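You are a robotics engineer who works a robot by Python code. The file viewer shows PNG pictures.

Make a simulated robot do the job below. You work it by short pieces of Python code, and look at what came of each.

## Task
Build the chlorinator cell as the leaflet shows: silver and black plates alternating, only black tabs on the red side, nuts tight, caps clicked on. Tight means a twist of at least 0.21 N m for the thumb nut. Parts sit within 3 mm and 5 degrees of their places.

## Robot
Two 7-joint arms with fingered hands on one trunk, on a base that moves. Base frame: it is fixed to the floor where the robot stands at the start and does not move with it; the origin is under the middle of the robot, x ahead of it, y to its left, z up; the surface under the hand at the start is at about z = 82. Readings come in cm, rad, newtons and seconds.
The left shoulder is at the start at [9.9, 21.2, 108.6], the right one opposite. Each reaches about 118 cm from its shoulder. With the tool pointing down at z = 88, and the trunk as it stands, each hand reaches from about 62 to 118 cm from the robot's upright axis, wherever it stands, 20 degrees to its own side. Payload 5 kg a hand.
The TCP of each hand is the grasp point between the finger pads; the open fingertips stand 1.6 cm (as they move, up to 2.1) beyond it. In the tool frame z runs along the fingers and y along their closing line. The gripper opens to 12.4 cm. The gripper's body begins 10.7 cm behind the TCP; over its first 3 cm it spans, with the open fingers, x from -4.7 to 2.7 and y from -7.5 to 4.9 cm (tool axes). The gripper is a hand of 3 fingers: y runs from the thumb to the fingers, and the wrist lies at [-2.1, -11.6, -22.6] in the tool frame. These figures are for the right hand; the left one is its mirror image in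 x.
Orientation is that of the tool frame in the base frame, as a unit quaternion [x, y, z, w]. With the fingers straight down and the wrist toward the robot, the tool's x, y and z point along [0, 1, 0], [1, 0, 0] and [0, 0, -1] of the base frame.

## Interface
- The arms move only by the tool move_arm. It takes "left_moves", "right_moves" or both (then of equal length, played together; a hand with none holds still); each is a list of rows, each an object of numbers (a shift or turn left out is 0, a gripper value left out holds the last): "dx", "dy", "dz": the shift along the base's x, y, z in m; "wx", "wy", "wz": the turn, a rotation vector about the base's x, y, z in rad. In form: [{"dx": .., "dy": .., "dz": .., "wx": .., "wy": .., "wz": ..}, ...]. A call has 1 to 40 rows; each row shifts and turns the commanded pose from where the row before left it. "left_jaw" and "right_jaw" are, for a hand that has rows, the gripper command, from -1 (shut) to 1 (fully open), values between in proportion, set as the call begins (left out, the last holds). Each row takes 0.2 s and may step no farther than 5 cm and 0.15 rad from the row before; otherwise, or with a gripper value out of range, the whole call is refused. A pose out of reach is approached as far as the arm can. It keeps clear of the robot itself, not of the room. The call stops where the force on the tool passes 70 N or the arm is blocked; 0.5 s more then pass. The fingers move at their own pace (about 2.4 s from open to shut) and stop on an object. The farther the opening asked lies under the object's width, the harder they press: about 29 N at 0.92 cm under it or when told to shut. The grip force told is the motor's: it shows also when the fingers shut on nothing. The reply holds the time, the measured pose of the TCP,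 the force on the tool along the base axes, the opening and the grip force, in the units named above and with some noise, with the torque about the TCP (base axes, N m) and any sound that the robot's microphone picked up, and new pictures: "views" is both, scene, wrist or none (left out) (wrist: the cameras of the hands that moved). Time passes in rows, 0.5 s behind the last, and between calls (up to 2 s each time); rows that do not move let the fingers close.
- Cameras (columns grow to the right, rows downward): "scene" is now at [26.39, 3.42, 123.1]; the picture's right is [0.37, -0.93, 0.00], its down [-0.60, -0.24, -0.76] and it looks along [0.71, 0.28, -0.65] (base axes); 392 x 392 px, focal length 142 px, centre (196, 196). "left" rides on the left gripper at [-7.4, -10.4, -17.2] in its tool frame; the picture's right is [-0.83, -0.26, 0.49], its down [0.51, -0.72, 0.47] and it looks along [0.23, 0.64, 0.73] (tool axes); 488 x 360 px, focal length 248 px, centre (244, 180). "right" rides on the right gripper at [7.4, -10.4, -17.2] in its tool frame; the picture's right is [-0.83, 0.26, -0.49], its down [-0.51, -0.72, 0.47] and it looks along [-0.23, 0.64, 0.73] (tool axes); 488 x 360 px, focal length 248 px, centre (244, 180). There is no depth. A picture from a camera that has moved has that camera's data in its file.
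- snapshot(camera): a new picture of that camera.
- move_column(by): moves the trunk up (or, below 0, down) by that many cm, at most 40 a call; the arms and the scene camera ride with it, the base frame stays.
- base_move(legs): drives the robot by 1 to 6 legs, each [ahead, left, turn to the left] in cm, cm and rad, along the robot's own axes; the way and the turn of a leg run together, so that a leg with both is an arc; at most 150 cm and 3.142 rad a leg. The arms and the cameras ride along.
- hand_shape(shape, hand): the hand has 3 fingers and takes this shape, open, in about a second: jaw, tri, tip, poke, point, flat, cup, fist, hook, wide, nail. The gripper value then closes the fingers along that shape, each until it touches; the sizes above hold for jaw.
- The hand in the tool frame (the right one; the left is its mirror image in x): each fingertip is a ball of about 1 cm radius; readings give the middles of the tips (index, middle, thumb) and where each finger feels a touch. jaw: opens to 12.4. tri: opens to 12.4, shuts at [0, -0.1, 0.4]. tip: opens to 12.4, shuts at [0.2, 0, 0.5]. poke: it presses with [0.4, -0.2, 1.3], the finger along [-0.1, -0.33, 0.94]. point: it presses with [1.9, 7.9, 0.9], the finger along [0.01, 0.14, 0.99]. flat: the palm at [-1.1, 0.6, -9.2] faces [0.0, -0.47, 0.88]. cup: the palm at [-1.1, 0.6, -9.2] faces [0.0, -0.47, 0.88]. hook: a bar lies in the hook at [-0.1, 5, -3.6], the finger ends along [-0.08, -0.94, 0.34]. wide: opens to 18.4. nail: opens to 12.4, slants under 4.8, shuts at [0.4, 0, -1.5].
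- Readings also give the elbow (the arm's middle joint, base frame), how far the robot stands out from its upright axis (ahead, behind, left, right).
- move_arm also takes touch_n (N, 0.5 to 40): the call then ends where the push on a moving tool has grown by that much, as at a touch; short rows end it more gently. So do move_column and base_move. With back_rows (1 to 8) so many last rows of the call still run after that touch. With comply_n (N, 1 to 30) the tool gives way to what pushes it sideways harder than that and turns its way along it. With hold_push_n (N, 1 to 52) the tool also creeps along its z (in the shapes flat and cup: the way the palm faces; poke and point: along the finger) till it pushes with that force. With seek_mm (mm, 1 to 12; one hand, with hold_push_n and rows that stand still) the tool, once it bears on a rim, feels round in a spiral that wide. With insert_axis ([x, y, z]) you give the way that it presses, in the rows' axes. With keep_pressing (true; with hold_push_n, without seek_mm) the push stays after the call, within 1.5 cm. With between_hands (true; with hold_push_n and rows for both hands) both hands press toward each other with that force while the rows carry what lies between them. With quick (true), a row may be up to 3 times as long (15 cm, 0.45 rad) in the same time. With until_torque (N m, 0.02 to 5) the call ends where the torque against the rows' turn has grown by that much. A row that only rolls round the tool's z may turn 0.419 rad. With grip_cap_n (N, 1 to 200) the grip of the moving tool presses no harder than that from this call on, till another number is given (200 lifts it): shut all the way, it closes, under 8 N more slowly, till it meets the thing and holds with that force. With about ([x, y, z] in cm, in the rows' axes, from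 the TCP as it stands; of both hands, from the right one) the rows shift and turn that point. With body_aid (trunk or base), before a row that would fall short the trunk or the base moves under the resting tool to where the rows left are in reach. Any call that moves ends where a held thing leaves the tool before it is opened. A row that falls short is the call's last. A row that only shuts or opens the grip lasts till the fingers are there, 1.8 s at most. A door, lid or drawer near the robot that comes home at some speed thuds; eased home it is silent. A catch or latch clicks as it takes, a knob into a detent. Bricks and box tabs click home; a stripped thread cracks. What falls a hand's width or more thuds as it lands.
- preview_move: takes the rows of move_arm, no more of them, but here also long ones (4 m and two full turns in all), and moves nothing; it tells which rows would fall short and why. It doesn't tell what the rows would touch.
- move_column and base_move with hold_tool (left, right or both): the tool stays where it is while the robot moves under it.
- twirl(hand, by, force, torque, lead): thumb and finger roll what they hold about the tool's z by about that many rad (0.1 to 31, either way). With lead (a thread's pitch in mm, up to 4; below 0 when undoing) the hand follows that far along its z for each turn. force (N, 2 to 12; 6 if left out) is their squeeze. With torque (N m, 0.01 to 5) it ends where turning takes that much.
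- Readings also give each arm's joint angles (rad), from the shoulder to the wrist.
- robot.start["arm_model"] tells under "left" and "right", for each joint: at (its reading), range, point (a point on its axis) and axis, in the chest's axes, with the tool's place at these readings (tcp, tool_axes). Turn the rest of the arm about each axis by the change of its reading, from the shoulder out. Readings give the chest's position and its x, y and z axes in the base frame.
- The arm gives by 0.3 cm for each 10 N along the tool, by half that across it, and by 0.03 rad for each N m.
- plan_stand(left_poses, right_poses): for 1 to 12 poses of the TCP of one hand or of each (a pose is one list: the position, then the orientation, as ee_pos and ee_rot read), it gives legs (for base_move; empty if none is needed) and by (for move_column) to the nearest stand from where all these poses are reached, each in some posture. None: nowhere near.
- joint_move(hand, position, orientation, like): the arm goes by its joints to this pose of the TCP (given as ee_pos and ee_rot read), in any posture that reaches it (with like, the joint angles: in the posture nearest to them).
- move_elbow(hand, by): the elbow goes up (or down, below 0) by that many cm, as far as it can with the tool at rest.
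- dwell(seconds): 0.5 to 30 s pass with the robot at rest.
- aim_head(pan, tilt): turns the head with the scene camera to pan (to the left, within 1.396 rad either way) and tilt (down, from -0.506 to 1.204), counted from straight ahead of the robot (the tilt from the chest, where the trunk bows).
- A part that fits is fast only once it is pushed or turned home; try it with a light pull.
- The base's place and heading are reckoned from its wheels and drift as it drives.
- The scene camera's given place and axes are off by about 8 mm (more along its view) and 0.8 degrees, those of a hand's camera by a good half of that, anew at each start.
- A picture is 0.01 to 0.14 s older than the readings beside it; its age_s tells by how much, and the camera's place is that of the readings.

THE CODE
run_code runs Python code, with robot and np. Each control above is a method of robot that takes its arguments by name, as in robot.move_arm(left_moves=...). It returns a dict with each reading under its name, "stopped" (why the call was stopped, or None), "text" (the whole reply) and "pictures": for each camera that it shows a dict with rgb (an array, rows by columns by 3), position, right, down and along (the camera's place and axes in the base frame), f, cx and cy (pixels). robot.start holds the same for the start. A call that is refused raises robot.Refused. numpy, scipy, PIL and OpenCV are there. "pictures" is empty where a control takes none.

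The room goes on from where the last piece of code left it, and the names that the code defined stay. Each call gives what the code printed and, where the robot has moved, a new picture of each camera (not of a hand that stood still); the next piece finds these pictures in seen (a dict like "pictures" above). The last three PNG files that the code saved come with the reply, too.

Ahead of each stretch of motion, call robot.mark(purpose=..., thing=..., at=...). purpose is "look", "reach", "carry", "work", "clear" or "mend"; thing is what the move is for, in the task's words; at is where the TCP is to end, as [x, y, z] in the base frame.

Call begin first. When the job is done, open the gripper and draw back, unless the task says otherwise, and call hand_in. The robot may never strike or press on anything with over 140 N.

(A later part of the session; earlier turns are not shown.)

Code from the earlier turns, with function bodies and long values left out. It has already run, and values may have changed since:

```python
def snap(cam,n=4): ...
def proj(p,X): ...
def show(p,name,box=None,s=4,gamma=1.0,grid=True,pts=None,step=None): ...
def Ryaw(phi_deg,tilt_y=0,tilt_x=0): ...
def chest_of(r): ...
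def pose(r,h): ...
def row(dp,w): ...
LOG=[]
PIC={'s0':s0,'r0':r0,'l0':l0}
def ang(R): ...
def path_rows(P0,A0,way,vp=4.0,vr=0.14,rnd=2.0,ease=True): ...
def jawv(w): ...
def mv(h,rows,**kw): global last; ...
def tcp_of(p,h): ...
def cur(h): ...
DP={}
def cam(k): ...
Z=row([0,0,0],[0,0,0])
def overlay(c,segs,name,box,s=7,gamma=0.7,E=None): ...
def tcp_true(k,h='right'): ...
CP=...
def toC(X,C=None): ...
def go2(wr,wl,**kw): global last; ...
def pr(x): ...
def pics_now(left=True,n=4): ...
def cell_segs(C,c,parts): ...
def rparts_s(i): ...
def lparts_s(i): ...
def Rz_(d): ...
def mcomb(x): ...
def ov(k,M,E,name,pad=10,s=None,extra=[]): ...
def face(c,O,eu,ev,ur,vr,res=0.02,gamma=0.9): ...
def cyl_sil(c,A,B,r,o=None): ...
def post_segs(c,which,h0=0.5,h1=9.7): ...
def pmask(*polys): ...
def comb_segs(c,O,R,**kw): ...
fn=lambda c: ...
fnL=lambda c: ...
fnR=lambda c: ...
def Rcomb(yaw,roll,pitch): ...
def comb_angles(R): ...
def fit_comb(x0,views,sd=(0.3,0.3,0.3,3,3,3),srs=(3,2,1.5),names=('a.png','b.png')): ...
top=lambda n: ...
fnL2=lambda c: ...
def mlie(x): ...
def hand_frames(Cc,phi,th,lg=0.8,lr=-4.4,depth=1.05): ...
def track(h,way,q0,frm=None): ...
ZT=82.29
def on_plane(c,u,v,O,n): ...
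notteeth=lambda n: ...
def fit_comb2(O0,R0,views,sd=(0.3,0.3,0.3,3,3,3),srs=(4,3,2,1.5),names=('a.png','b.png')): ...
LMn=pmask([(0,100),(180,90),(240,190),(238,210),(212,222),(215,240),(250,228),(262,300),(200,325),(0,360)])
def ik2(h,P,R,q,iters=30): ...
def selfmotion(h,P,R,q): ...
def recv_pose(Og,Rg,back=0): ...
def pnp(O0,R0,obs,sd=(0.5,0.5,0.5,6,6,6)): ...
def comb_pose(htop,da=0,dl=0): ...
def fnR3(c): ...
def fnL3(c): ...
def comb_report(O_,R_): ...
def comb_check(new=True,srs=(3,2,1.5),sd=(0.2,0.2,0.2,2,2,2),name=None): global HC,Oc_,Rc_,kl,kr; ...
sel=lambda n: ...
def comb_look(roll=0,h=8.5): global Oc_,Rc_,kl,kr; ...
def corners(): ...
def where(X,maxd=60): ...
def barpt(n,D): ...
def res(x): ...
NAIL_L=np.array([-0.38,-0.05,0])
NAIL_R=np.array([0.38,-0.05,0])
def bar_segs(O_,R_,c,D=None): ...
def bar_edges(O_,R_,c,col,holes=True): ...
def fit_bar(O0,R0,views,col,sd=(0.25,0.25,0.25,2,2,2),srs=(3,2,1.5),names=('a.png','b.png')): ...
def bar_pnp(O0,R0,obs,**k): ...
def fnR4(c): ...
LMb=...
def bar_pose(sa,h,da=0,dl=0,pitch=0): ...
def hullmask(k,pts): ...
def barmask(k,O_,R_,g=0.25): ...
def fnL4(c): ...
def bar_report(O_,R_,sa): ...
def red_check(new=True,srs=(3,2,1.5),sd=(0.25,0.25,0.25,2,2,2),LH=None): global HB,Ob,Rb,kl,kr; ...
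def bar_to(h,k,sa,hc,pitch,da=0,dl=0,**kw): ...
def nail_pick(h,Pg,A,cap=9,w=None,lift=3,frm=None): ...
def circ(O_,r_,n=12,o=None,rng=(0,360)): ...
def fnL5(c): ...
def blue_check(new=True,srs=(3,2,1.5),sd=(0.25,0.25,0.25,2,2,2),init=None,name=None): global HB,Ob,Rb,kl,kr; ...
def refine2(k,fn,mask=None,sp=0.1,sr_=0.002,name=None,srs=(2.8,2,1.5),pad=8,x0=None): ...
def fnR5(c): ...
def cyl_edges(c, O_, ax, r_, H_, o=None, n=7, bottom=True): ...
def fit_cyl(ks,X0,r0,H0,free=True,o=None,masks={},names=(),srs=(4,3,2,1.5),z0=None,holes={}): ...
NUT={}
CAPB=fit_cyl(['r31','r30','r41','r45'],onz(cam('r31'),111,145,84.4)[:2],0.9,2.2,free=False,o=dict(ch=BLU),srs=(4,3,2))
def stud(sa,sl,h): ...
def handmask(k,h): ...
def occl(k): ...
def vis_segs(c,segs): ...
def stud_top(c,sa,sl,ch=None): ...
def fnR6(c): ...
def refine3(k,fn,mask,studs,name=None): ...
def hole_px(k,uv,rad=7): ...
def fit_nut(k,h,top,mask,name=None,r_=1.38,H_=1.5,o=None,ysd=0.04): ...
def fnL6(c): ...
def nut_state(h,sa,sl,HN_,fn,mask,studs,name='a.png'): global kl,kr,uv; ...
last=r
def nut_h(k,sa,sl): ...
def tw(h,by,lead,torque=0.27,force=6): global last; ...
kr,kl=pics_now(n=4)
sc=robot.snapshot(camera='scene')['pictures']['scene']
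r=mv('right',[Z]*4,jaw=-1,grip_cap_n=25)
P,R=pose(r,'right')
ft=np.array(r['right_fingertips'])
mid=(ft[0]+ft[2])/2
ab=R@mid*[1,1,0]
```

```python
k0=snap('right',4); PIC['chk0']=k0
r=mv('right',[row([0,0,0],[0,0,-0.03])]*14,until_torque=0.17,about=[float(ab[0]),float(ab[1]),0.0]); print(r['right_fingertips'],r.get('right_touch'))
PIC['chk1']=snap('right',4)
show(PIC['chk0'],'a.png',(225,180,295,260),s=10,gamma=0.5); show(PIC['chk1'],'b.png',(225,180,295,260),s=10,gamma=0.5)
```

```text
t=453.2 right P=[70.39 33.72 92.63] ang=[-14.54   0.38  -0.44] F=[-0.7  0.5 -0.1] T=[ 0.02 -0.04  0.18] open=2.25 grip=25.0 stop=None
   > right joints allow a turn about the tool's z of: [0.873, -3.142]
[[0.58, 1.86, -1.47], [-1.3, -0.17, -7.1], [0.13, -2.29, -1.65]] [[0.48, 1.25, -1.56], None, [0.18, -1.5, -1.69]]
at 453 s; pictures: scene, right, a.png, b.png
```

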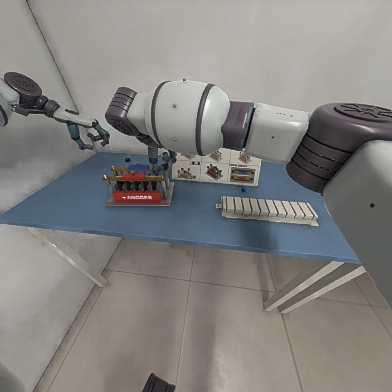

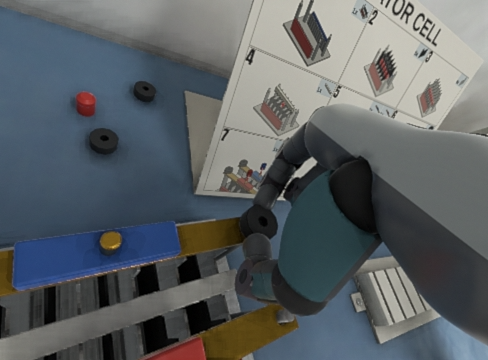

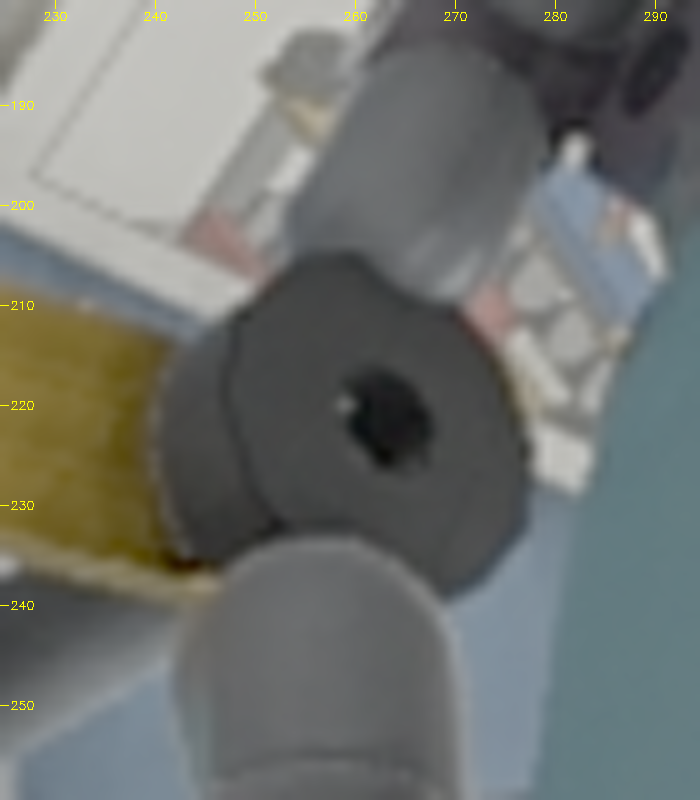

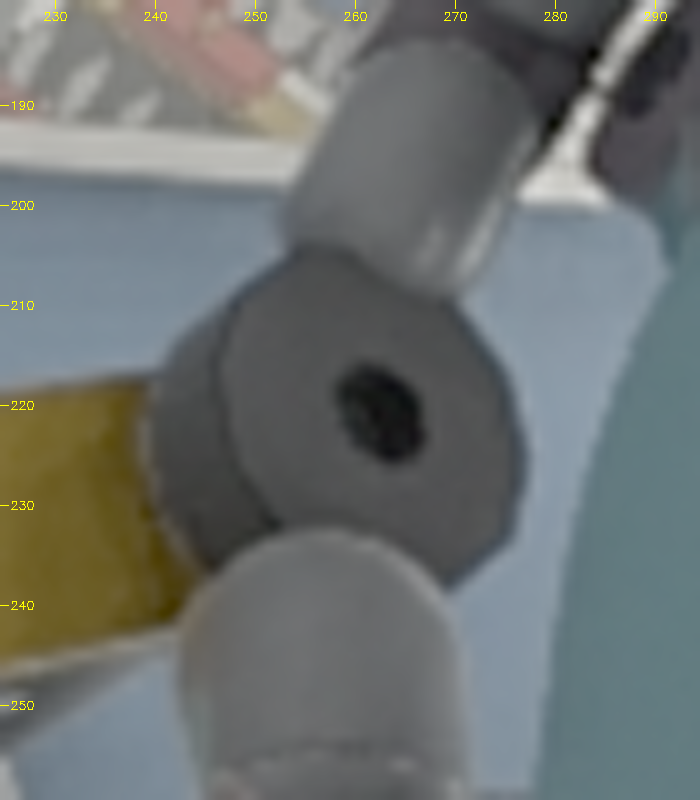

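```python
print(last['right_elbow'],last['right_joint angles'])
P,R=pose(last,'right'); ft=np.array(last['right_fingertips']); mid=(ft[0]+ft[2])/2; ab=R@mid*[1,1,0]
r=mv('right',[row([0,0,0],[0,0,-0.03])]*14,until_torque=0.09,about=[float(ab[0]),float(ab[1]),0.0]); print(r['right_fingertips'],r.get('right_touch'),r['right_elbow'])
PIC['chk2']=snap('right',4)
show(PIC['chk2'],'b.png',(225,180,295,260),s=10,gamma=0.5)
```

```text
[56.47, -9.62, 114.04] [2.314, -0.164, -1.546, 1.429, 1.044, -1.751, 1.787]
t=454.7 right P=[70.35 33.7  92.63] ang=[-19.63   0.19  -0.13] F=[ 0.4  0.2 -0.3] T=[0.03 0.01 0.19] open=2.23 grip=24.5 stop=stopped in row 4 (right hand): the torque grew by the amount asked; the commanded pose is now the measured one
   > right joints allow a turn about the tool's z of: [0.698, -3.316]
   > stopped in row 4 (right hand): the torque grew by the amount asked; the commanded pose is now the measured one
[[0.58, 1.86, -1.47], [-1.3, -0.17, -7.1], [0.13, -2.29, -1.65]] [[0.46, 1.28, -1.58], None, [0.29, -1.49, -1.71]] [55.81, -8.64, 114.63]
at 455 s; pictures: scene, right, b.png
```

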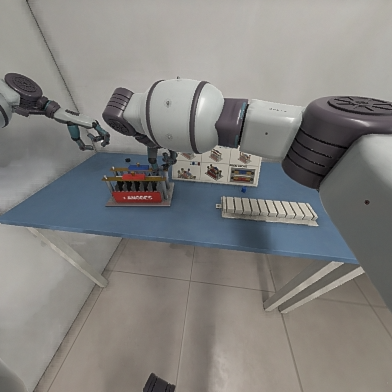

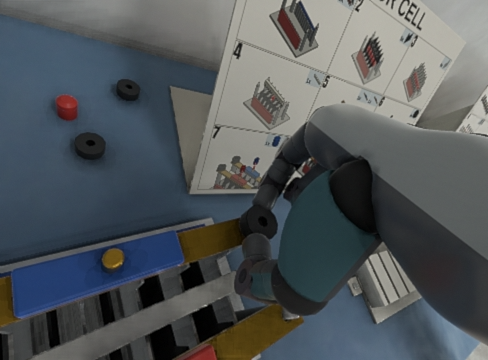

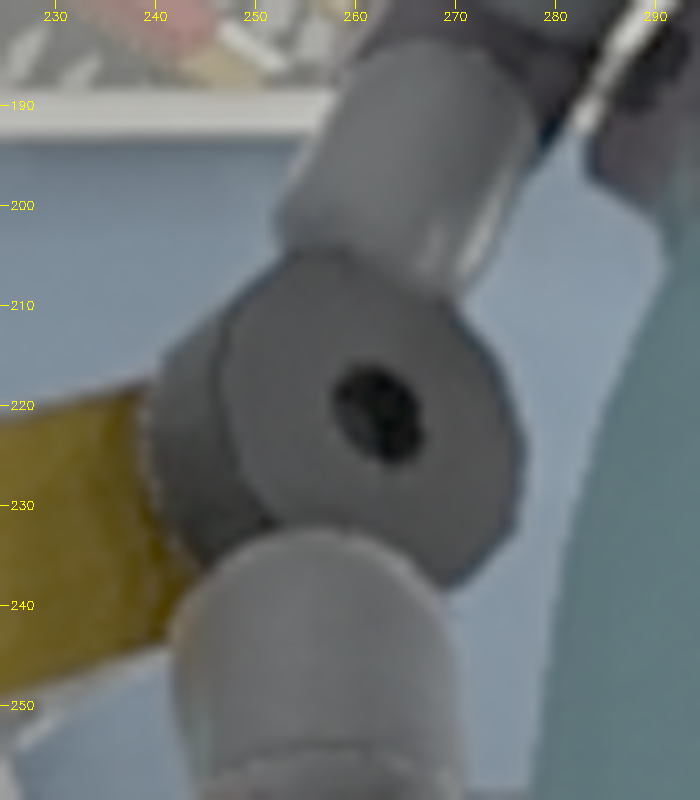

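```python
for i in range(4):
    r=robot.dwell(seconds=0.5); last=r; print(r['t'],r['right_torque'],r['right_contact_force'],r['left_torque'],ang(pose(r,'right')[1]),r['right_finger_force'])
print(r['text'])
```

```text
455.2 [0.01, -0.01, 0.27] [0.6, 0.7, 0.6] [0.02, 0.01, -0.03] [-19.63   0.09  -0.07] 25.2
455.7 [0.05, -0.02, 0.29] [-0.8, -0.9, 0.3] [0.01, 0.01, -0.01] [-19.63   0.09  -0.07] 25.2
456.2 [-0.02, -0.03, 0.32] [-1.1, -1.3, 0.4] [0.01, 0.0, 0.0] [-19.54   0.12  -0.23] 24.4
456.7 [0.02, -0.05, 0.26] [-0.7, -0.9, -0.4] [0.05, -0.06, 0.02] [-19.54   0.12  -0.23] 25.2
t: 456.7
left_ee_pos: [68.78, 67.19, 96.8]
left_ee_rot: [0.921, 0.382, 0.031, 0.065]
left_contact_force: [0.5, -0.3, 0.4]
left_mean force: [0.02, 0.25, 0.26]
left_torque: [0.05, -0.06, 0.02]
left_opening: 3.36
left_finger_force: 0.1
left_shape: nail
left_fingertips: [[-0.56, 2.58, -1.51], [1.27, -0.41, -5.72], [-0.31, -2.72, -1.54]]
left_joint angles: [0.073, 1.714, 0.586, 1.325, 2.353, -1.183, -1.07]
left_elbow: [17.06, 68.0, 114.88]
right_ee_pos: [70.34, 33.67, 92.64]
right_ee_rot: [0.817, 0.577, 0.002, 0.001]
right_contact_force: [-0.7, -0.9, -0.4]
right_mean force: [-0.71, -1.21, -0.03]
right_torque: [0.02, -0.05, 0.26]
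right_opening: 2.23
right_finger_force: 25.2
right_shape: nail
right_fingertips: [[0.58, 1.86, -1.47], [-1.3, -0.17, -7.1], [0.27, -2.3, -1.69]]
right_touch: [[0.51, 1.29, -1.53], -, [0.42, -1.61, -1.71]]
right_joint angles: [2.334, -0.188, -1.573, 1.396, 1.086, -1.778, 1.862]
right_elbow: [55.81, -8.64, 114.63]
trunk travel left (down, up): [-28.0, 28.4]
robot x, y, heading: [0.03, 0.29, -0.0]
stands out: [77.9, 29.7, 87.8, 28.9]
chest position: [8.26, -0.02, 109.92]
chest axes: [[0.8082, 0.0, -0.5889], [0.0, 1.0, 0.0001], [0.5889, -0.0001, 0.8082]]
head pan, tilt: [0.379, 0.709]
at 457 s; pictures: scene
```

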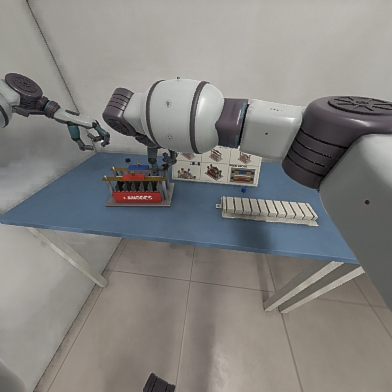

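```python
ch=chest_of(last)
Pr,Rr=cur('right'); Ar=ang(Rr)
AcB=(102,0,0); PcB=np.r_[CAPB[:2],ZT+5.0]-Ryaw(*AcB)@NAIL_R
wr=[(Pr+[0,0,5],Ar),(np.array([76,20,98.]),(50,0,0)),(PcB+[-1,1,4],(98,0,0)),(PcB,AcB)]
AD=(-15,0,0); PhD=np.r_[NUT['D'][:2],ZT+3.3]-Ryaw(*AD)@NAIL_L
wl=[(PhD+[-2,0,4],(-19,0,-1)),(PhD,AD)]
qr=track('right',wr,np.array(last['right_joint angles'])); ql=track('left',wl,np.array(last['left_joint angles']))
# later left poses
q=ql
def SP(sa,sl,A,hh=9.8): return stud(sa,sl,hh)-Ryaw(*A)@NAIL_L
prev=(PhD,Ryaw(*AD))
for nm,way in [('D stud',[(PhD+[0,0,12],AD),(SP(1,1,(0,0,0)),(0,0,0))]),('sweep',[(SP(1,1,(-110,0,0)),(-110,0,0))]),
   ('B',[(np.r_[NUT['B'][:2],ZT+15],(-25,0,0)),(np.r_[NUT['B'][:2],ZT-0.7],(-25,0,0))]),('B stud',[(np.r_[NUT['B'][:2],ZT+15],(-25,0,0)),(SP(-1,1,(-5,0,0)),(-5,0,0))]),('sweep',[(SP(-1,1,(-110,0,0)),(-110,0,0))]),
   ('C',[(np.r_[NUT['C'][:2],ZT+15],(-20,0,0)),(np.r_[NUT['C'][:2],ZT-0.7],(-20,0,0))]),('C stud',[(np.r_[NUT['C'][:2],ZT+15],(-20,0,0)),(SP(-1,-1,(-5,0,0)),(-5,0,0))]),('sweep',[(SP(-1,-1,(-110,0,0)),(-110,0,0))])]:
    print(nm); q=track('left',way,q,frm=prev); prev=(way[-1][0],Ryaw(*way[-1][1]))
print(CAPB,NUT)
```

```text
right q [ 1.98  0.4  -1.15  1.25  1.8  -1.45 -0.98] err 0.00 margin 0.55 worst 0.21 elbow [ 54. -37. 100.] wrist [ 88.  -9. 110.] camclear 7.0
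   left q [-0.68  2.    1.09  0.97  2.16 -0.88 -0.63] err 0.00 margin 0.48 worst 0.48 elbow [ 32.  63. 113.] wrist [ 75.  76. 108.] camclear 10.6
D stud
   left q [-0.05  1.45  0.91  2.04  1.34 -1.21  0.4 ] err 0.00 margin 0.47 worst 0.47 elbow [ 10.  69. 105.] wrist [ 51.  56. 116.] camclear 10.9
sweep
   left q [-0.24  1.88  0.81  1.48  2.4  -1.65 -1.78] err 0.00 margin 0.36 worst 0.36 elbow [ 24.  66. 118.] wrist [ 69.  64. 116.] camclear 5.9
B
   left q [-0.49  1.98  0.86  1.53  1.92 -0.65 -0.25] err 0.00 margin 0.59 worst 0.45 elbow [ 30.  64. 116.] wrist [ 72.  56. 104.] camclear 10.9
B stud
   left q [ 0.02  1.3   0.94  2.19  1.36 -1.34  0.32] err 0.00 margin 0.33 worst 0.33 elbow [ 6. 68. 99.] wrist [ 45.  55. 116.] camclear 10.9
sweep
   left q [-0.02  1.75  0.67  1.7   2.35 -1.63 -1.67] err 0.00 margin 0.38 worst 0.38 elbow [ 18.  68. 115.] wrist [ 62.  61. 116.] camclear 5.3
C
   left q [-0.69  2.19  1.03  1.23  1.96 -0.68 -0.22] err 0.00 margin 0.37 worst 0.36 elbow [ 40.  58. 115.] wrist [ 82.  53. 104.] camclear 10.9
C stud
   left q [-0.08  1.85  0.78  2.26  1.25 -1.05  0.95] err 0.00 margin 0.25 worst 0.25 elbow [ 22.  66. 119.] wrist [ 53.  35. 116.] camclear 10.9
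sweep
   left q [-0.45  2.03  1.08  1.76  2.41 -1.36 -1.43] err 0.00 margin 0.45 worst 0.31 elbow [ 32.  63. 118.] wrist [ 70.  41. 116.] camclear 6.8
[82.96  1.56  0.92  2.2 ] {'B': array([81.71, 48.69,  1.35,  1.43]), 'C': array([92.55, 46.79,  1.4 ,  1.3 ]), 'D': array([85.07, 70.54,  1.39,  1.72]), 'A': array([78.79, 13.74,  1.44,  1.47])}
at 457 s; pictures: none, as the robot has not moved
```

```python
robot.mark(purpose='reach',thing='next thumb nut (left hand); right hand draws back toward the blue cap',at=list(map(float,PhD)))
r=go2(wr,wl,delay=2,right_jaw=jawv(3.5),left_jaw=jawv(3.8))
kr,kl=pics_now(n=4); print(kr,kl)
xD=fit_cyl([kl],NUT['D'][:2],1.38,1.5,free=False,masks={kl:LMb},names=['a.png'])
show(PIC[kl],'b.png',s=2); show(PIC[kr],'c.png',s=2)
```

```text
t=461.3 right P=[83.36  1.59 87.31] ang=[101.82  -0.23   0.02] F=[0.  0.  0.3] T=[-0.01 -0.01  0.02] open=3.48 grip=0.1 stop=None
   > left joints allow a turn about the tool's z of: [0.524, -2.618]
   > right joints allow a turn about the tool's z of: [4.189, -1.92]
t=461.3 left P=[85.31 70.92 85.81] ang=[-14.79  -0.25   0.05] F=[ 0.8  0.4 -0.8] T=[0.01 0.02 0.04] open=3.78 grip=0.0 stop=None
   > left joints allow a turn about the tool's z of: [0.524, -2.618]
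   > right joints allow a turn about the tool's z of: [4.189, -1.92]
r97 l88
['l88'] [85.3  70.66  1.38  1.5 ] rms 0.35 n 90
at 461 s; pictures: scene, right, left, a.png, b.png, c.png
```

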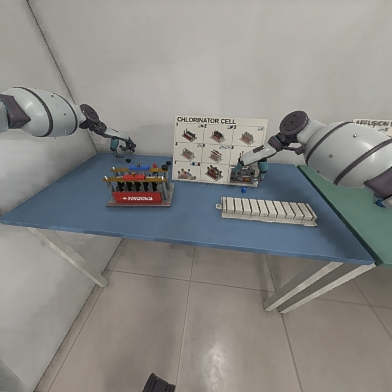

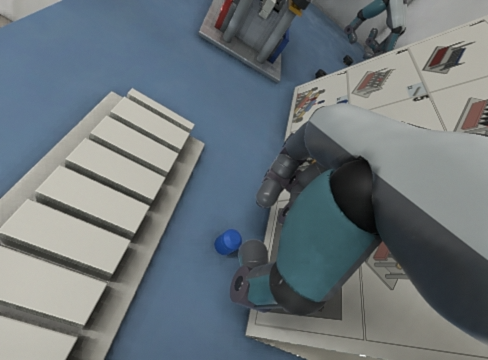

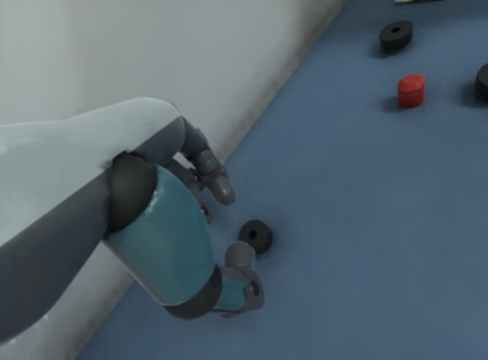

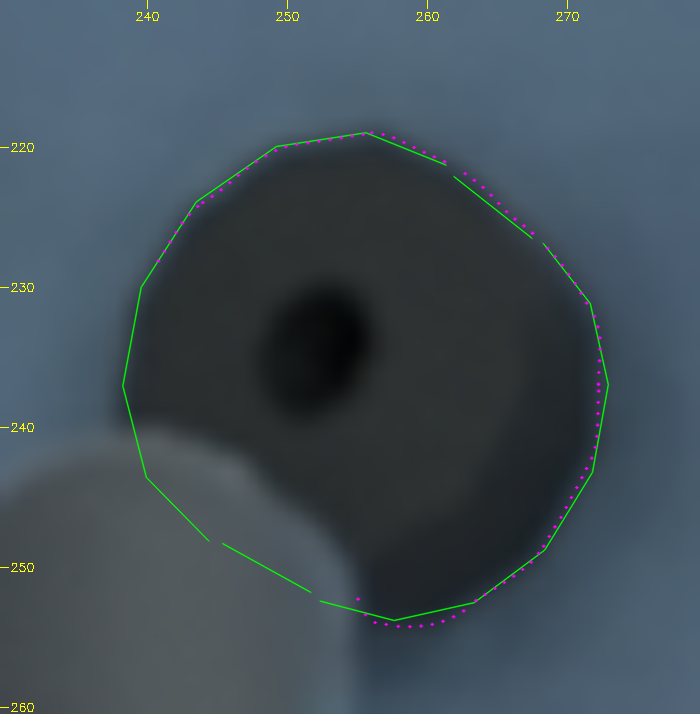

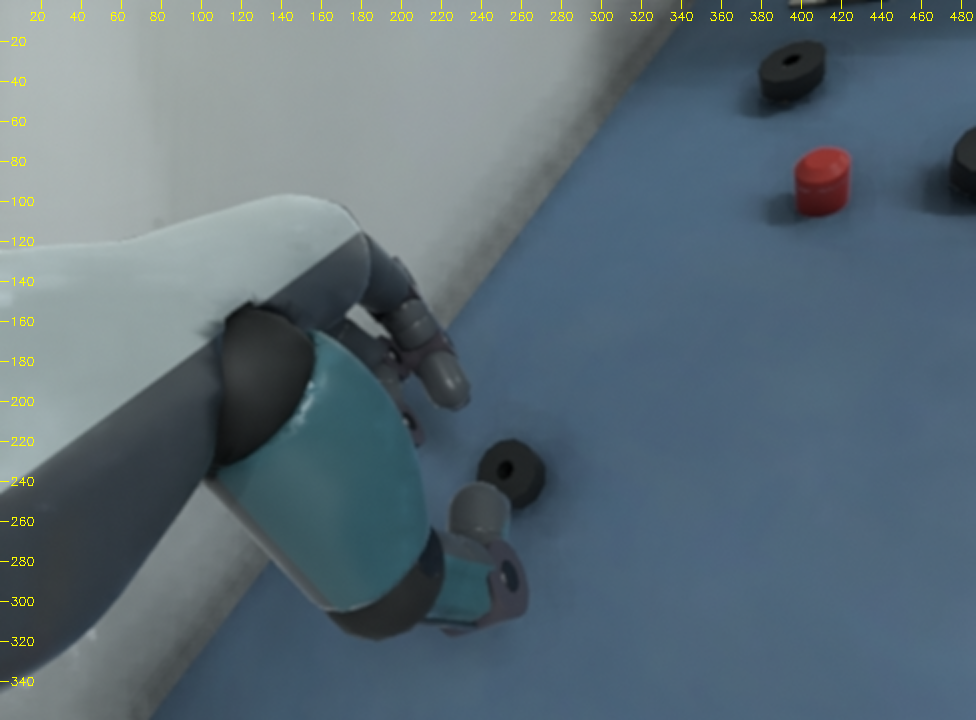

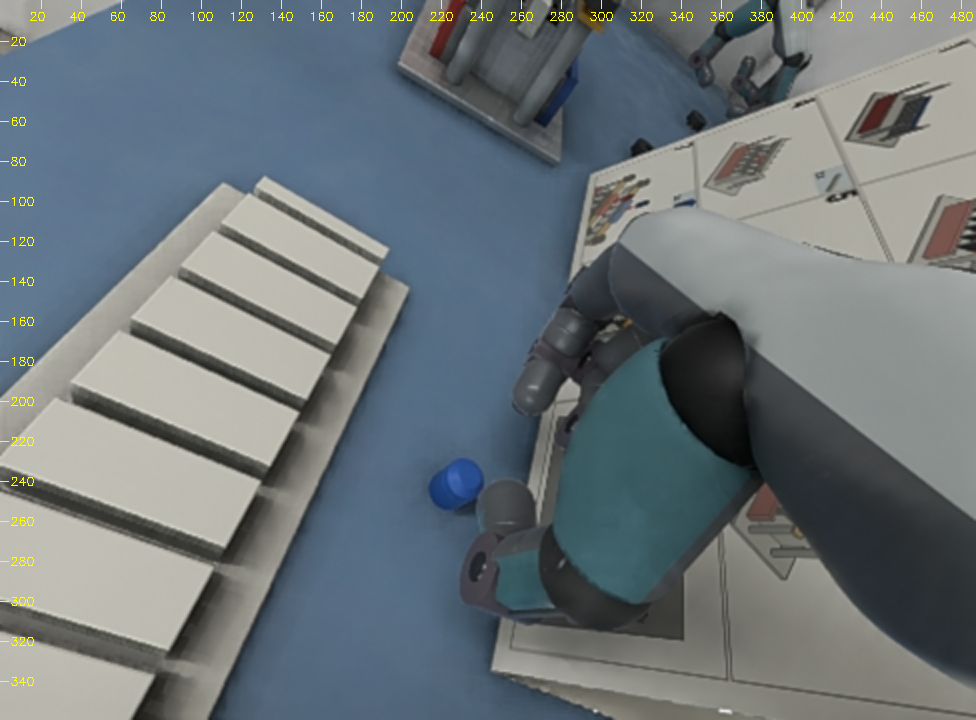

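```python
Pg=np.r_[xD[:2],ZT]-Ryaw(*AD)@NAIL_L
robot.mark(purpose='reach',thing='thumb nut',at=list(map(float,Pg-[0,0,0.7])))
r=nail_pick('left',Pg,AD,cap=6,lift=0)
ft=np.array(r['left_fingertips']); print((ft[0]+ft[2])/2)
kr,kl=pics_now(n=3); show(PIC[kl],'a.png',(190,170,290,270),s=8,gamma=0.6)
```

```text
t=462.3 left P=[85.4  71.01 82.65] ang=[-14.79  -0.25   0.05] F=[ 0.1 -0.1  0.2] T=[-0.02 -0.01  0.  ] open=3.78 grip=0.0 stop=None
   > left joints allow a turn about the tool's z of: [0.524, -2.618]
trim [ 0.13  0.13 -0.  ]
t=464.0 left P=[85.71 70.92 81.61] ang=[-14.95  -0.32  -0.04] F=[ 0.5 -1.   2.1] T=[-0.04 -0.06 -0.01] open=3.78 grip=0.1 stop=stopped in row 6 (left hand): the force on the tool changed by as much as was asked; the commanded pose now lies on the row's line, as far along as the tool got
   > left joints allow a turn about the tool's z of: [0.524, -2.443]
   > stopped in row 6 (left hand): the force on the tool changed by as much as was asked; the commanded pose now lies on the row's line, as far along as the tool got
[[-0.97, 2.34, -0.44], None, None]
t=466.4 left P=[85.7  71.03 81.42] ang=[-15.27   0.16   0.02] F=[0.  1.8 2.8] T=[-0.08 -0.03  0.  ] open=2.43 grip=5.6 stop=None
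   > left joints allow a turn about the tool's z of: [0.524, -2.443]
[[-0.51, 2.13, -1.53], [1.37, -0.35, -6.98], [-0.3, -2.42, -1.68]] [[-0.54, 1.44, -1.19], None, [-0.27, -1.46, -1.67]]
[-0.41 -0.15 -1.6 ]
at 466 s; pictures: scene, left, a.png
```

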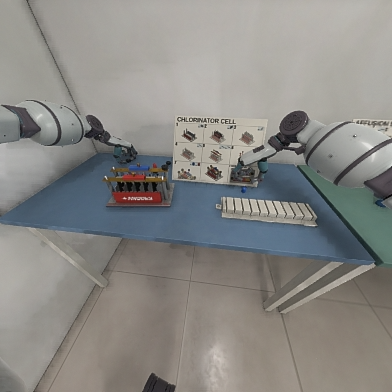

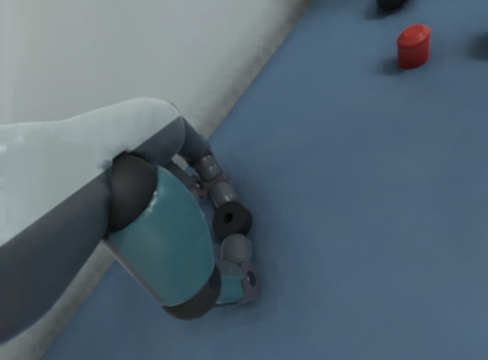

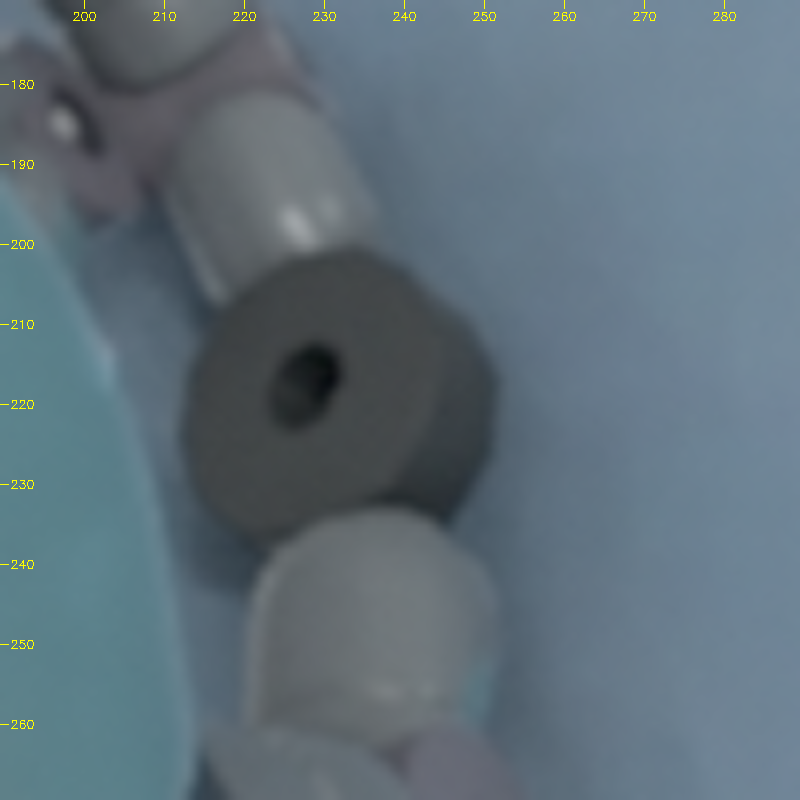

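```python
def carry(h,P1,A1,zc=97.0,via=[],thing='thumb nut',still=3):
    P,R=cur(h); A0=ang(R)
    robot.mark(purpose='carry',thing=thing,at=list(map(float,P1)))
    rows=[row([0,0,0.8],[0,0,0])]*3
    Ps=P+[0,0,2.4]
    way=list(via)+[(np.r_[P1[:2],zc],A1),(P1,A1)]
    rows+=path_rows(Ps,A0,way,vp=3.0,vr=0.12,rnd=2.5)+[Z]*still
    print(len(rows)); return mv(h,rows)
HNL=np.array([-0.38,-0.1,-1.1]); A1=(-5,0,0)
P1=stud(1,1,12.4)-Ryaw(*A1)@HNL; P,R=cur('left')
r=carry('left',P1,A1,zc=97,via=[(P+[-1.5,-1,9],AD),(np.r_[(P[:2]+P1[:2])/2,97.5],(-10,0,0))])
print(r['left_fingertips'],r.get('left_touch'))
kr,kl=pics_now(n=4); print(kl)
c_=cam(kl); overlay(c_,[(A,B) for A,B,o in fnL4(c_)]+[(A,B,(0,255,255)) for sa in (-1,1) for sl in (-1,1) for z_ in (10.15,11.3) for A,B,o in circ(stud(sa,sl,z_),0.4,10)],'a.png',(150,60,488,360),3,0.7)
```

```text
20
t=470.5 left P=[62.32 54.18 94.67] ang=[-4.94  0.    0.  ] F=[0.1 0.2 0.5] T=[ 0.02  0.02 -0.01] open=2.43 grip=5.9 stop=None
   > left joints allow a turn about the tool's z of: [1.92, -2.967]
[[-0.51, 2.13, -1.53], [1.35, -0.28, -7.09], [-0.44, -2.37, -1.7]] [[-0.4, 1.32, -1.48], None, [-0.41, -1.52, -1.62]]
l90
at 471 s; pictures: scene, left, a.png
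```

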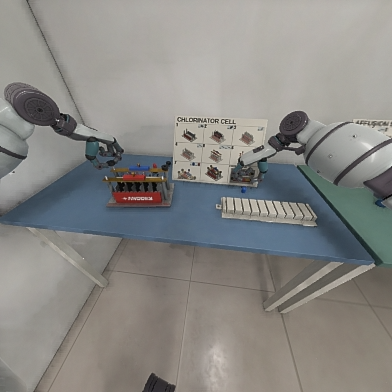

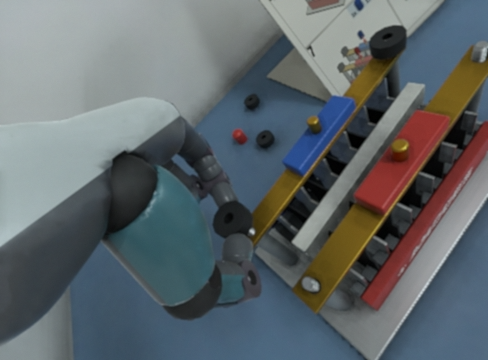

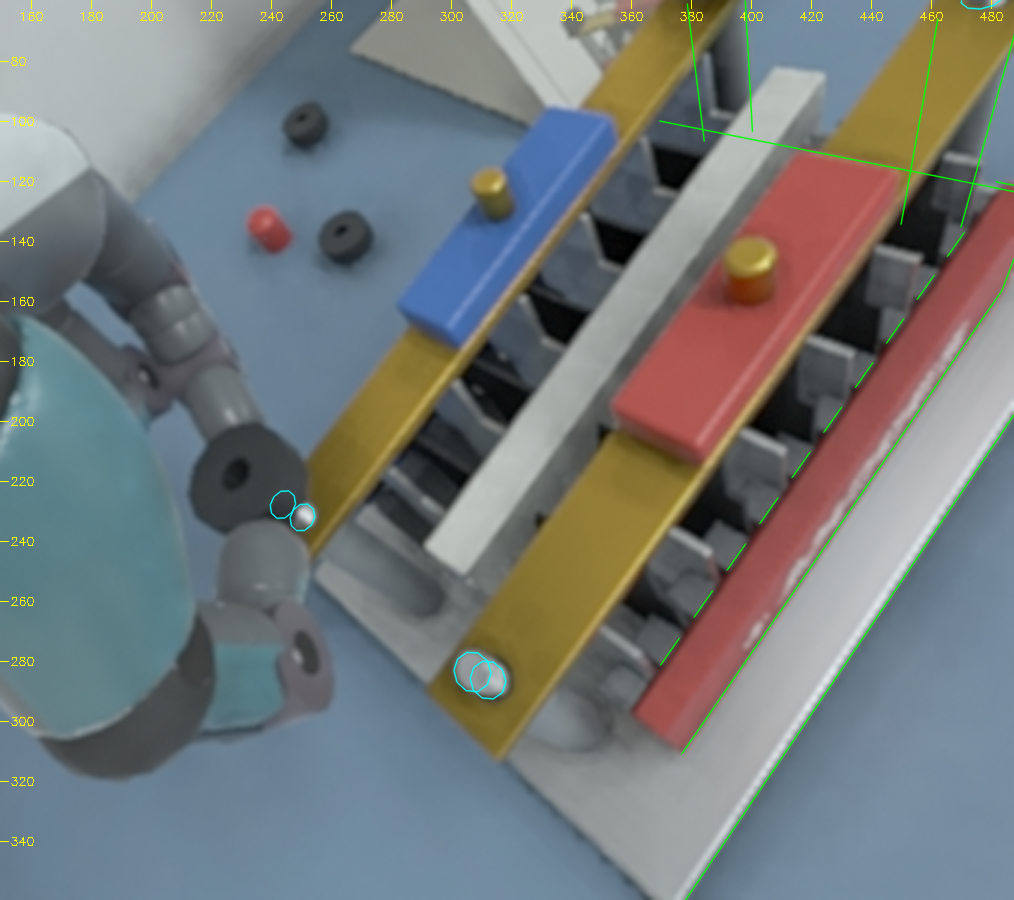

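```python
def fnL7(c): return cell_segs(CP,c,['rti','rbo','bN','bLL','rLt','rtoC'])+post_segs(c,[(1,-1,4,9.6),(-1,-1,3,9.6)])
refine3(kl,fnL7,LMb,[(-1,1),(-1,-1)],name='a.png')
P,R=tcp_true(kl,'left'); uv=hole_px(kl,proj(cam(kl),P+R@[-0.38,-0.1,-2.6])); print(uv)
ft=np.array(last['left_fingertips']); ym=(ft[0][1]+ft[2][1])/2
T_=on_plane(cam(kl),*uv,P+R@[0,ym+0.05,0],R[:,1]); top=R.T@(T_-P); print('top in hand',top)
O_,ax=fit_nut(kl,'left',top,LMn,name='b.png'); print(toC(O_)-[3.4,10.6,0])
```

```text
l90 dp [-0.05 -0.04 -0.06  0.14 -0.18  0.05] n 27 rms 0.48 [-0.1 -0.1 -0.1 -0.  -0.1 -0.   0.  -0.   0.1  0.1 -0.4  1.1  0.   1.1 -0.6 -0.8 -1.   0.8  0.1 -0.   0.2  0.9 -0.2  0.1  0.1  0.  -0.2]
[228.62 217.35]
top in hand [-0.53 -0.07 -2.52]
in hand [-0.52 -0.08 -2.53] tilt [-11.93   8.84] r 1.46 bottom [ 3.55 10.64 12.48] axis [-14.76  -2.44]
[ 0.15  0.04 12.48]
at 471 s; pictures: a.png, b.png
```

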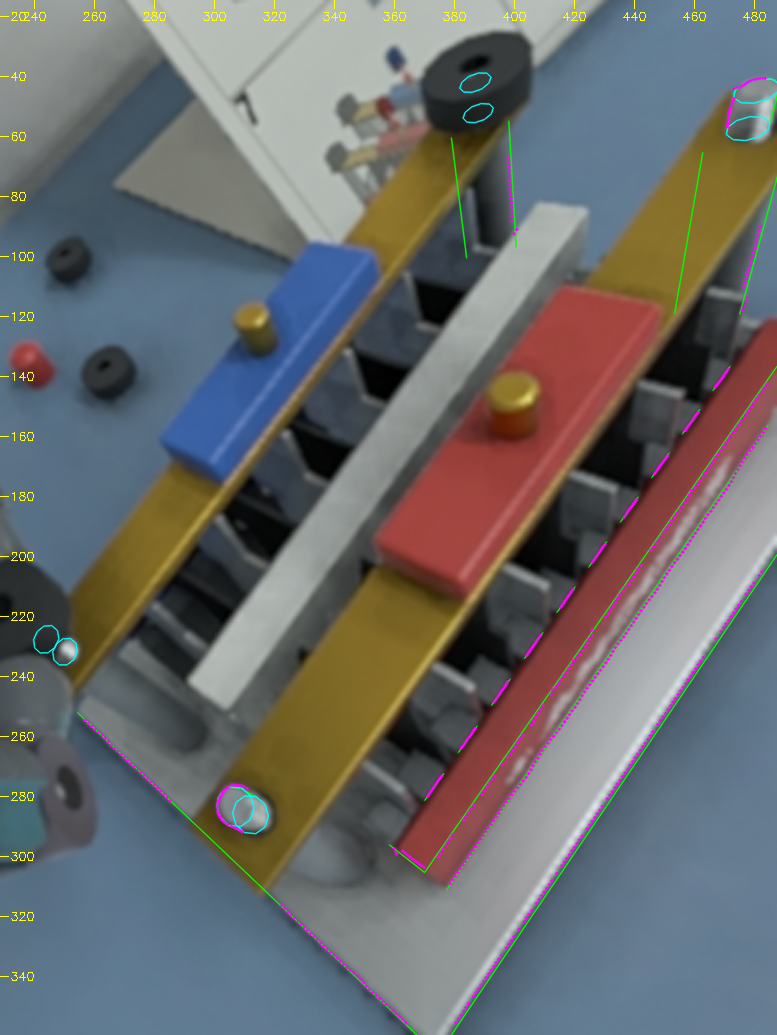

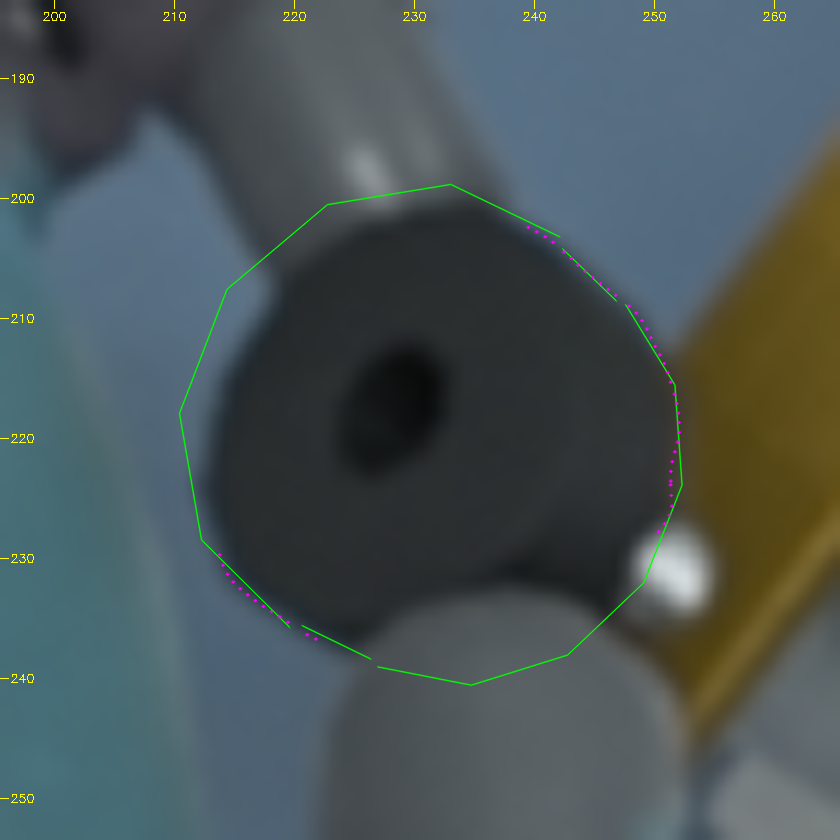

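```python
yy,xx=np.mgrid[:360,:488]
MTL=(np.hypot(xx-236.5,yy-249)<18.5)|((yy>249)&(xx<258)&(xx>215))
MSL=MTL|(np.hypot(xx-251,yy-231)<7)
for k_,m_ in ((kl,MSL),('l89',MTL)):
    P,R=tcp_true(k_,'left'); uv=np.array([228.1,217.7]) if k_==kl else np.array([227.6,217.8])
    T_=on_plane(cam(k_),*uv,P+R@[0,ym+0.05,0],R[:,1]); top=R.T@(T_-P); print('top in hand',top)
    O_,ax=fit_nut(k_,'left',top,m_,name='b.png' if k_==kl else 'a.png'); print(toC(O_)-[3.4,10.6,0],R.T@(O_-P))
```

```text
top in hand [-0.48 -0.07 -2.51]
in hand [-0.5  -0.08 -2.53] tilt [1.4  1.11] r 1.45 bottom [ 3.16 10.65 12.43] axis [ 0.46 -1.79]
[-0.24  0.05 12.43] [-0.47 -0.12 -1.03]
top in hand [-0.45 -0.07 -2.53]
in hand [-0.44 -0.03 -2.51] tilt [-4.85  2.18] r 1.39 bottom [31.55 17.15 -0.89] axis [-5.15  1.06]
[28.15  6.55 -0.89] [-0.38  0.09 -1.02]
at 471 s; pictures: b.png, a.png
```

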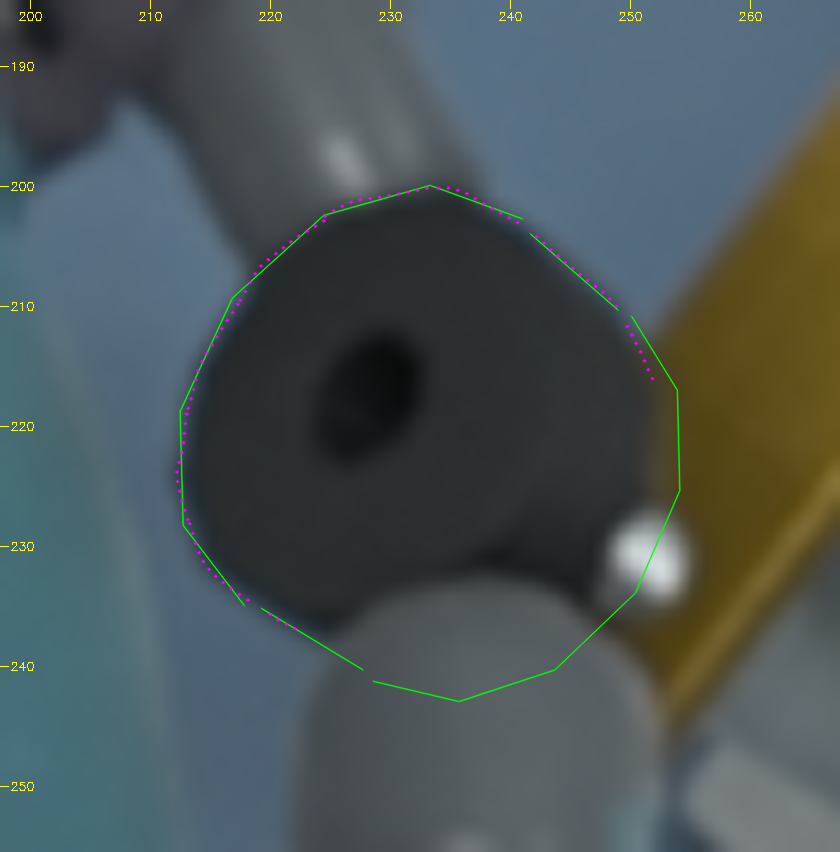

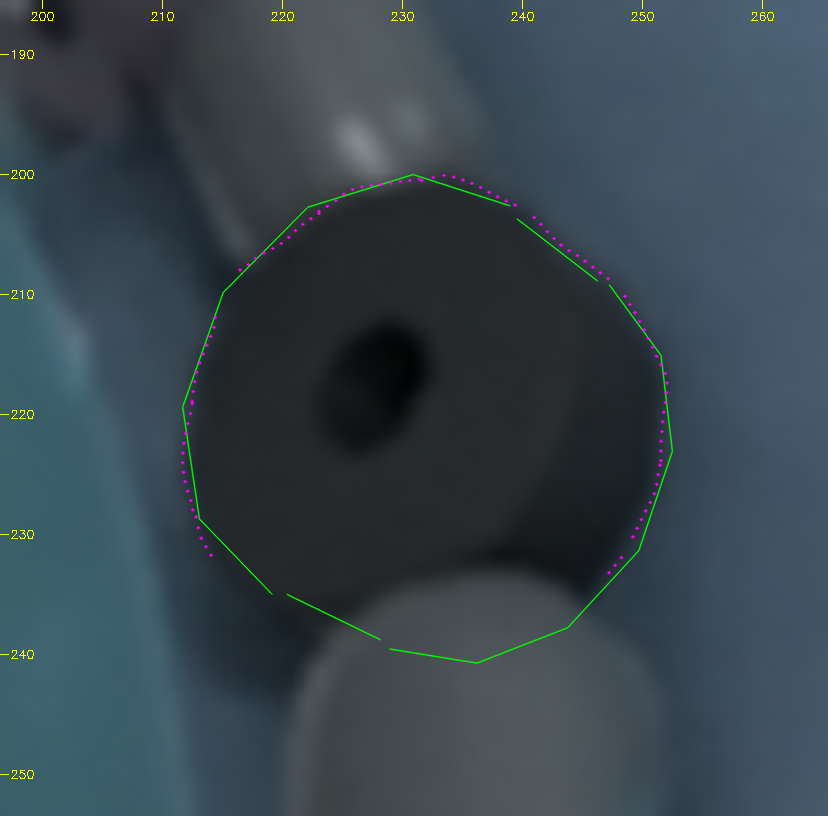

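```python
HNL=np.array([-0.45,-0.04,-1.04]); P,R=tcp_true(kl,'left'); O_=P+R@HNL; d=stud(1,1,11.65)-O_; print(toC(O_)-[3.4,10.6,0],d)
r=mv('left',[row(d*[1,1,0.5],[0,0,0]),row(d*[0,0,0.5],[0,0,0])]+[Z]*3)
O_=nut_state('left',1,1,HNL,fnL7,LMb,[(-1,1),(-1,-1)])
```

```text
[-0.16  0.03 12.44] [ 0.16  0.03 -0.79]
t=471.6 left P=[62.56 54.12 93.7 ] ang=[-4.94 -0.08  0.08] F=[ 0.5  0.  -0.1] T=[ 0.01 -0.01  0.05] open=2.43 grip=6.7 stop=None
   > left joints allow a turn about the tool's z of: [1.92, -2.967]
l91 dp [-0.01  0.07  0.08  0.19 -0.21  0.06] n 26 rms 0.46 [-0.2 -0.1 -0.1 -0.1 -0.  -0.   0.   0.1  0.   0.1 -0.4  1.1  0.2  1.2 -0.7 -0.7 -0.9 -0.4  0.9  0.2  0.1  0.1 -0.1  0.2  0.2 -0.1]
nut bottom vs stud [ 0.12 -0.09 11.54] hole px [228.62 217.31] pred [227.4  217.44]
at 472 s; pictures: scene, left, a.png
```

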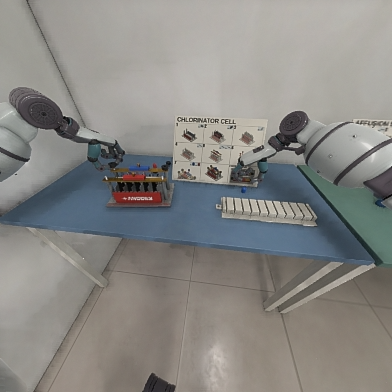

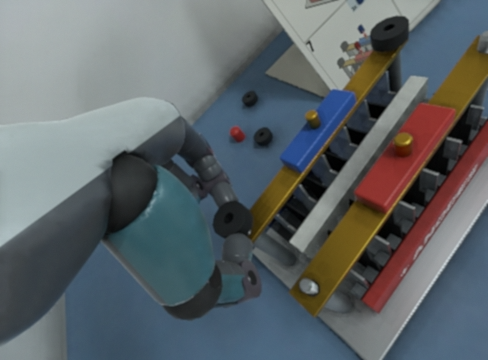

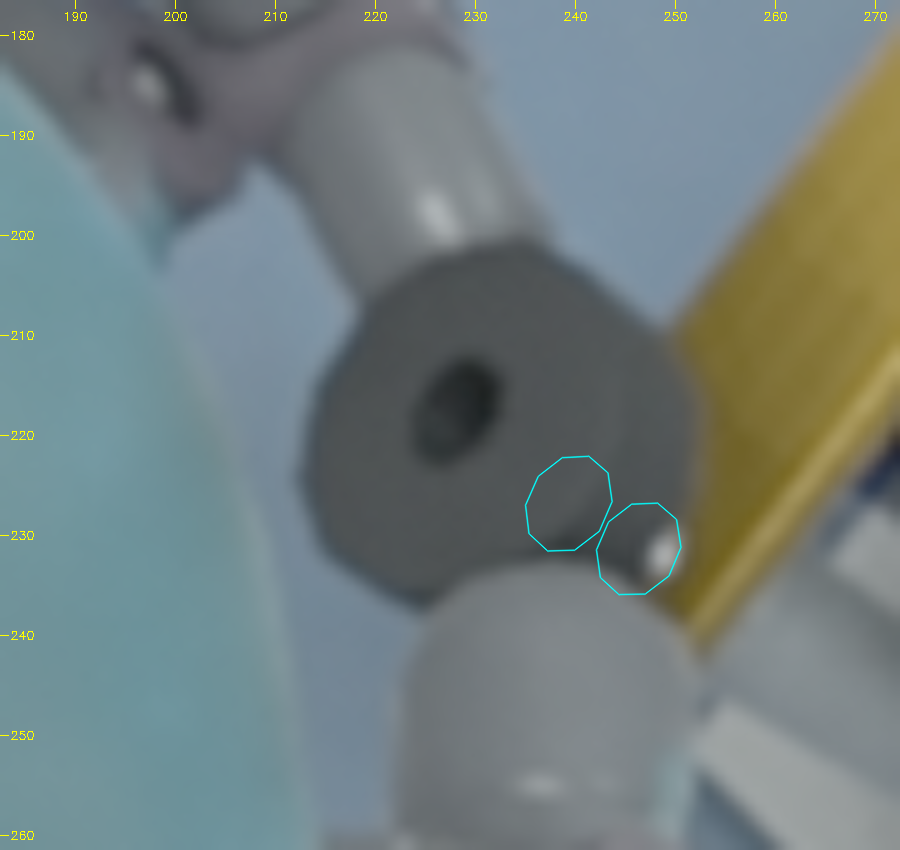

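```python
d=(stud(1,1,11.54)-O_)*[0.7,0.7,0]
r=mv('left',[row(d+[0,0,-0.05],[0,0,0])]+[row([0,0,-0.15],[0,0,0])]*6,touch_n=3); print(r['left_fingertips'],r.get('left_touch'))
O_=nut_state('left',1,1,HNL,fnL7,LMb,[(-1,1),(-1,-1)]); nut_h(kl,1,1)
```

```text
t=472.9 left P=[62.4  54.15 93.61] ang=[-4.94 -0.08  0.08] F=[0.3 0.5 1.1] T=[ 0.01  0.01 -0.01] open=2.43 grip=5.8 stop=stopped in row 4 (left hand): the force on the tool changed by as much as was asked; the commanded pose now lies on the row's line, as far along as the tool got
   > left joints allow a turn about the tool's z of: [1.92, -2.967]
   > stopped in row 4 (left hand): the force on the tool changed by as much as was asked; the commanded pose now lies on the row's line, as far along as the tool got
[[-0.51, 2.13, -1.53], [1.35, -0.28, -7.09], [-0.44, -2.37, -1.7]] [[-0.39, 1.34, -1.54], None, [-0.41, -1.51, -1.77]]
l92 dp [-0.19 -0.07 -0.01  0.22 -0.18  0.02] n 27 rms 0.45 [-0.2 -0.  -0.1 -0.1  0.  -0.  -0.   0.   0.   0.1 -0.4  1.1  0.1  1.1 -0.7 -0.8 -0.1  0.1  0.9  0.1  0.   0.2  0.9 -0.1  0.2  0.2 -0.2]
nut bottom vs stud [ 0.04 -0.01 11.48] hole px [228.22 217.07] pred [227.4  217.45]
nut top h 12.97 (miss 1.0 px)
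at 473 s; pictures: scene, a.png
```

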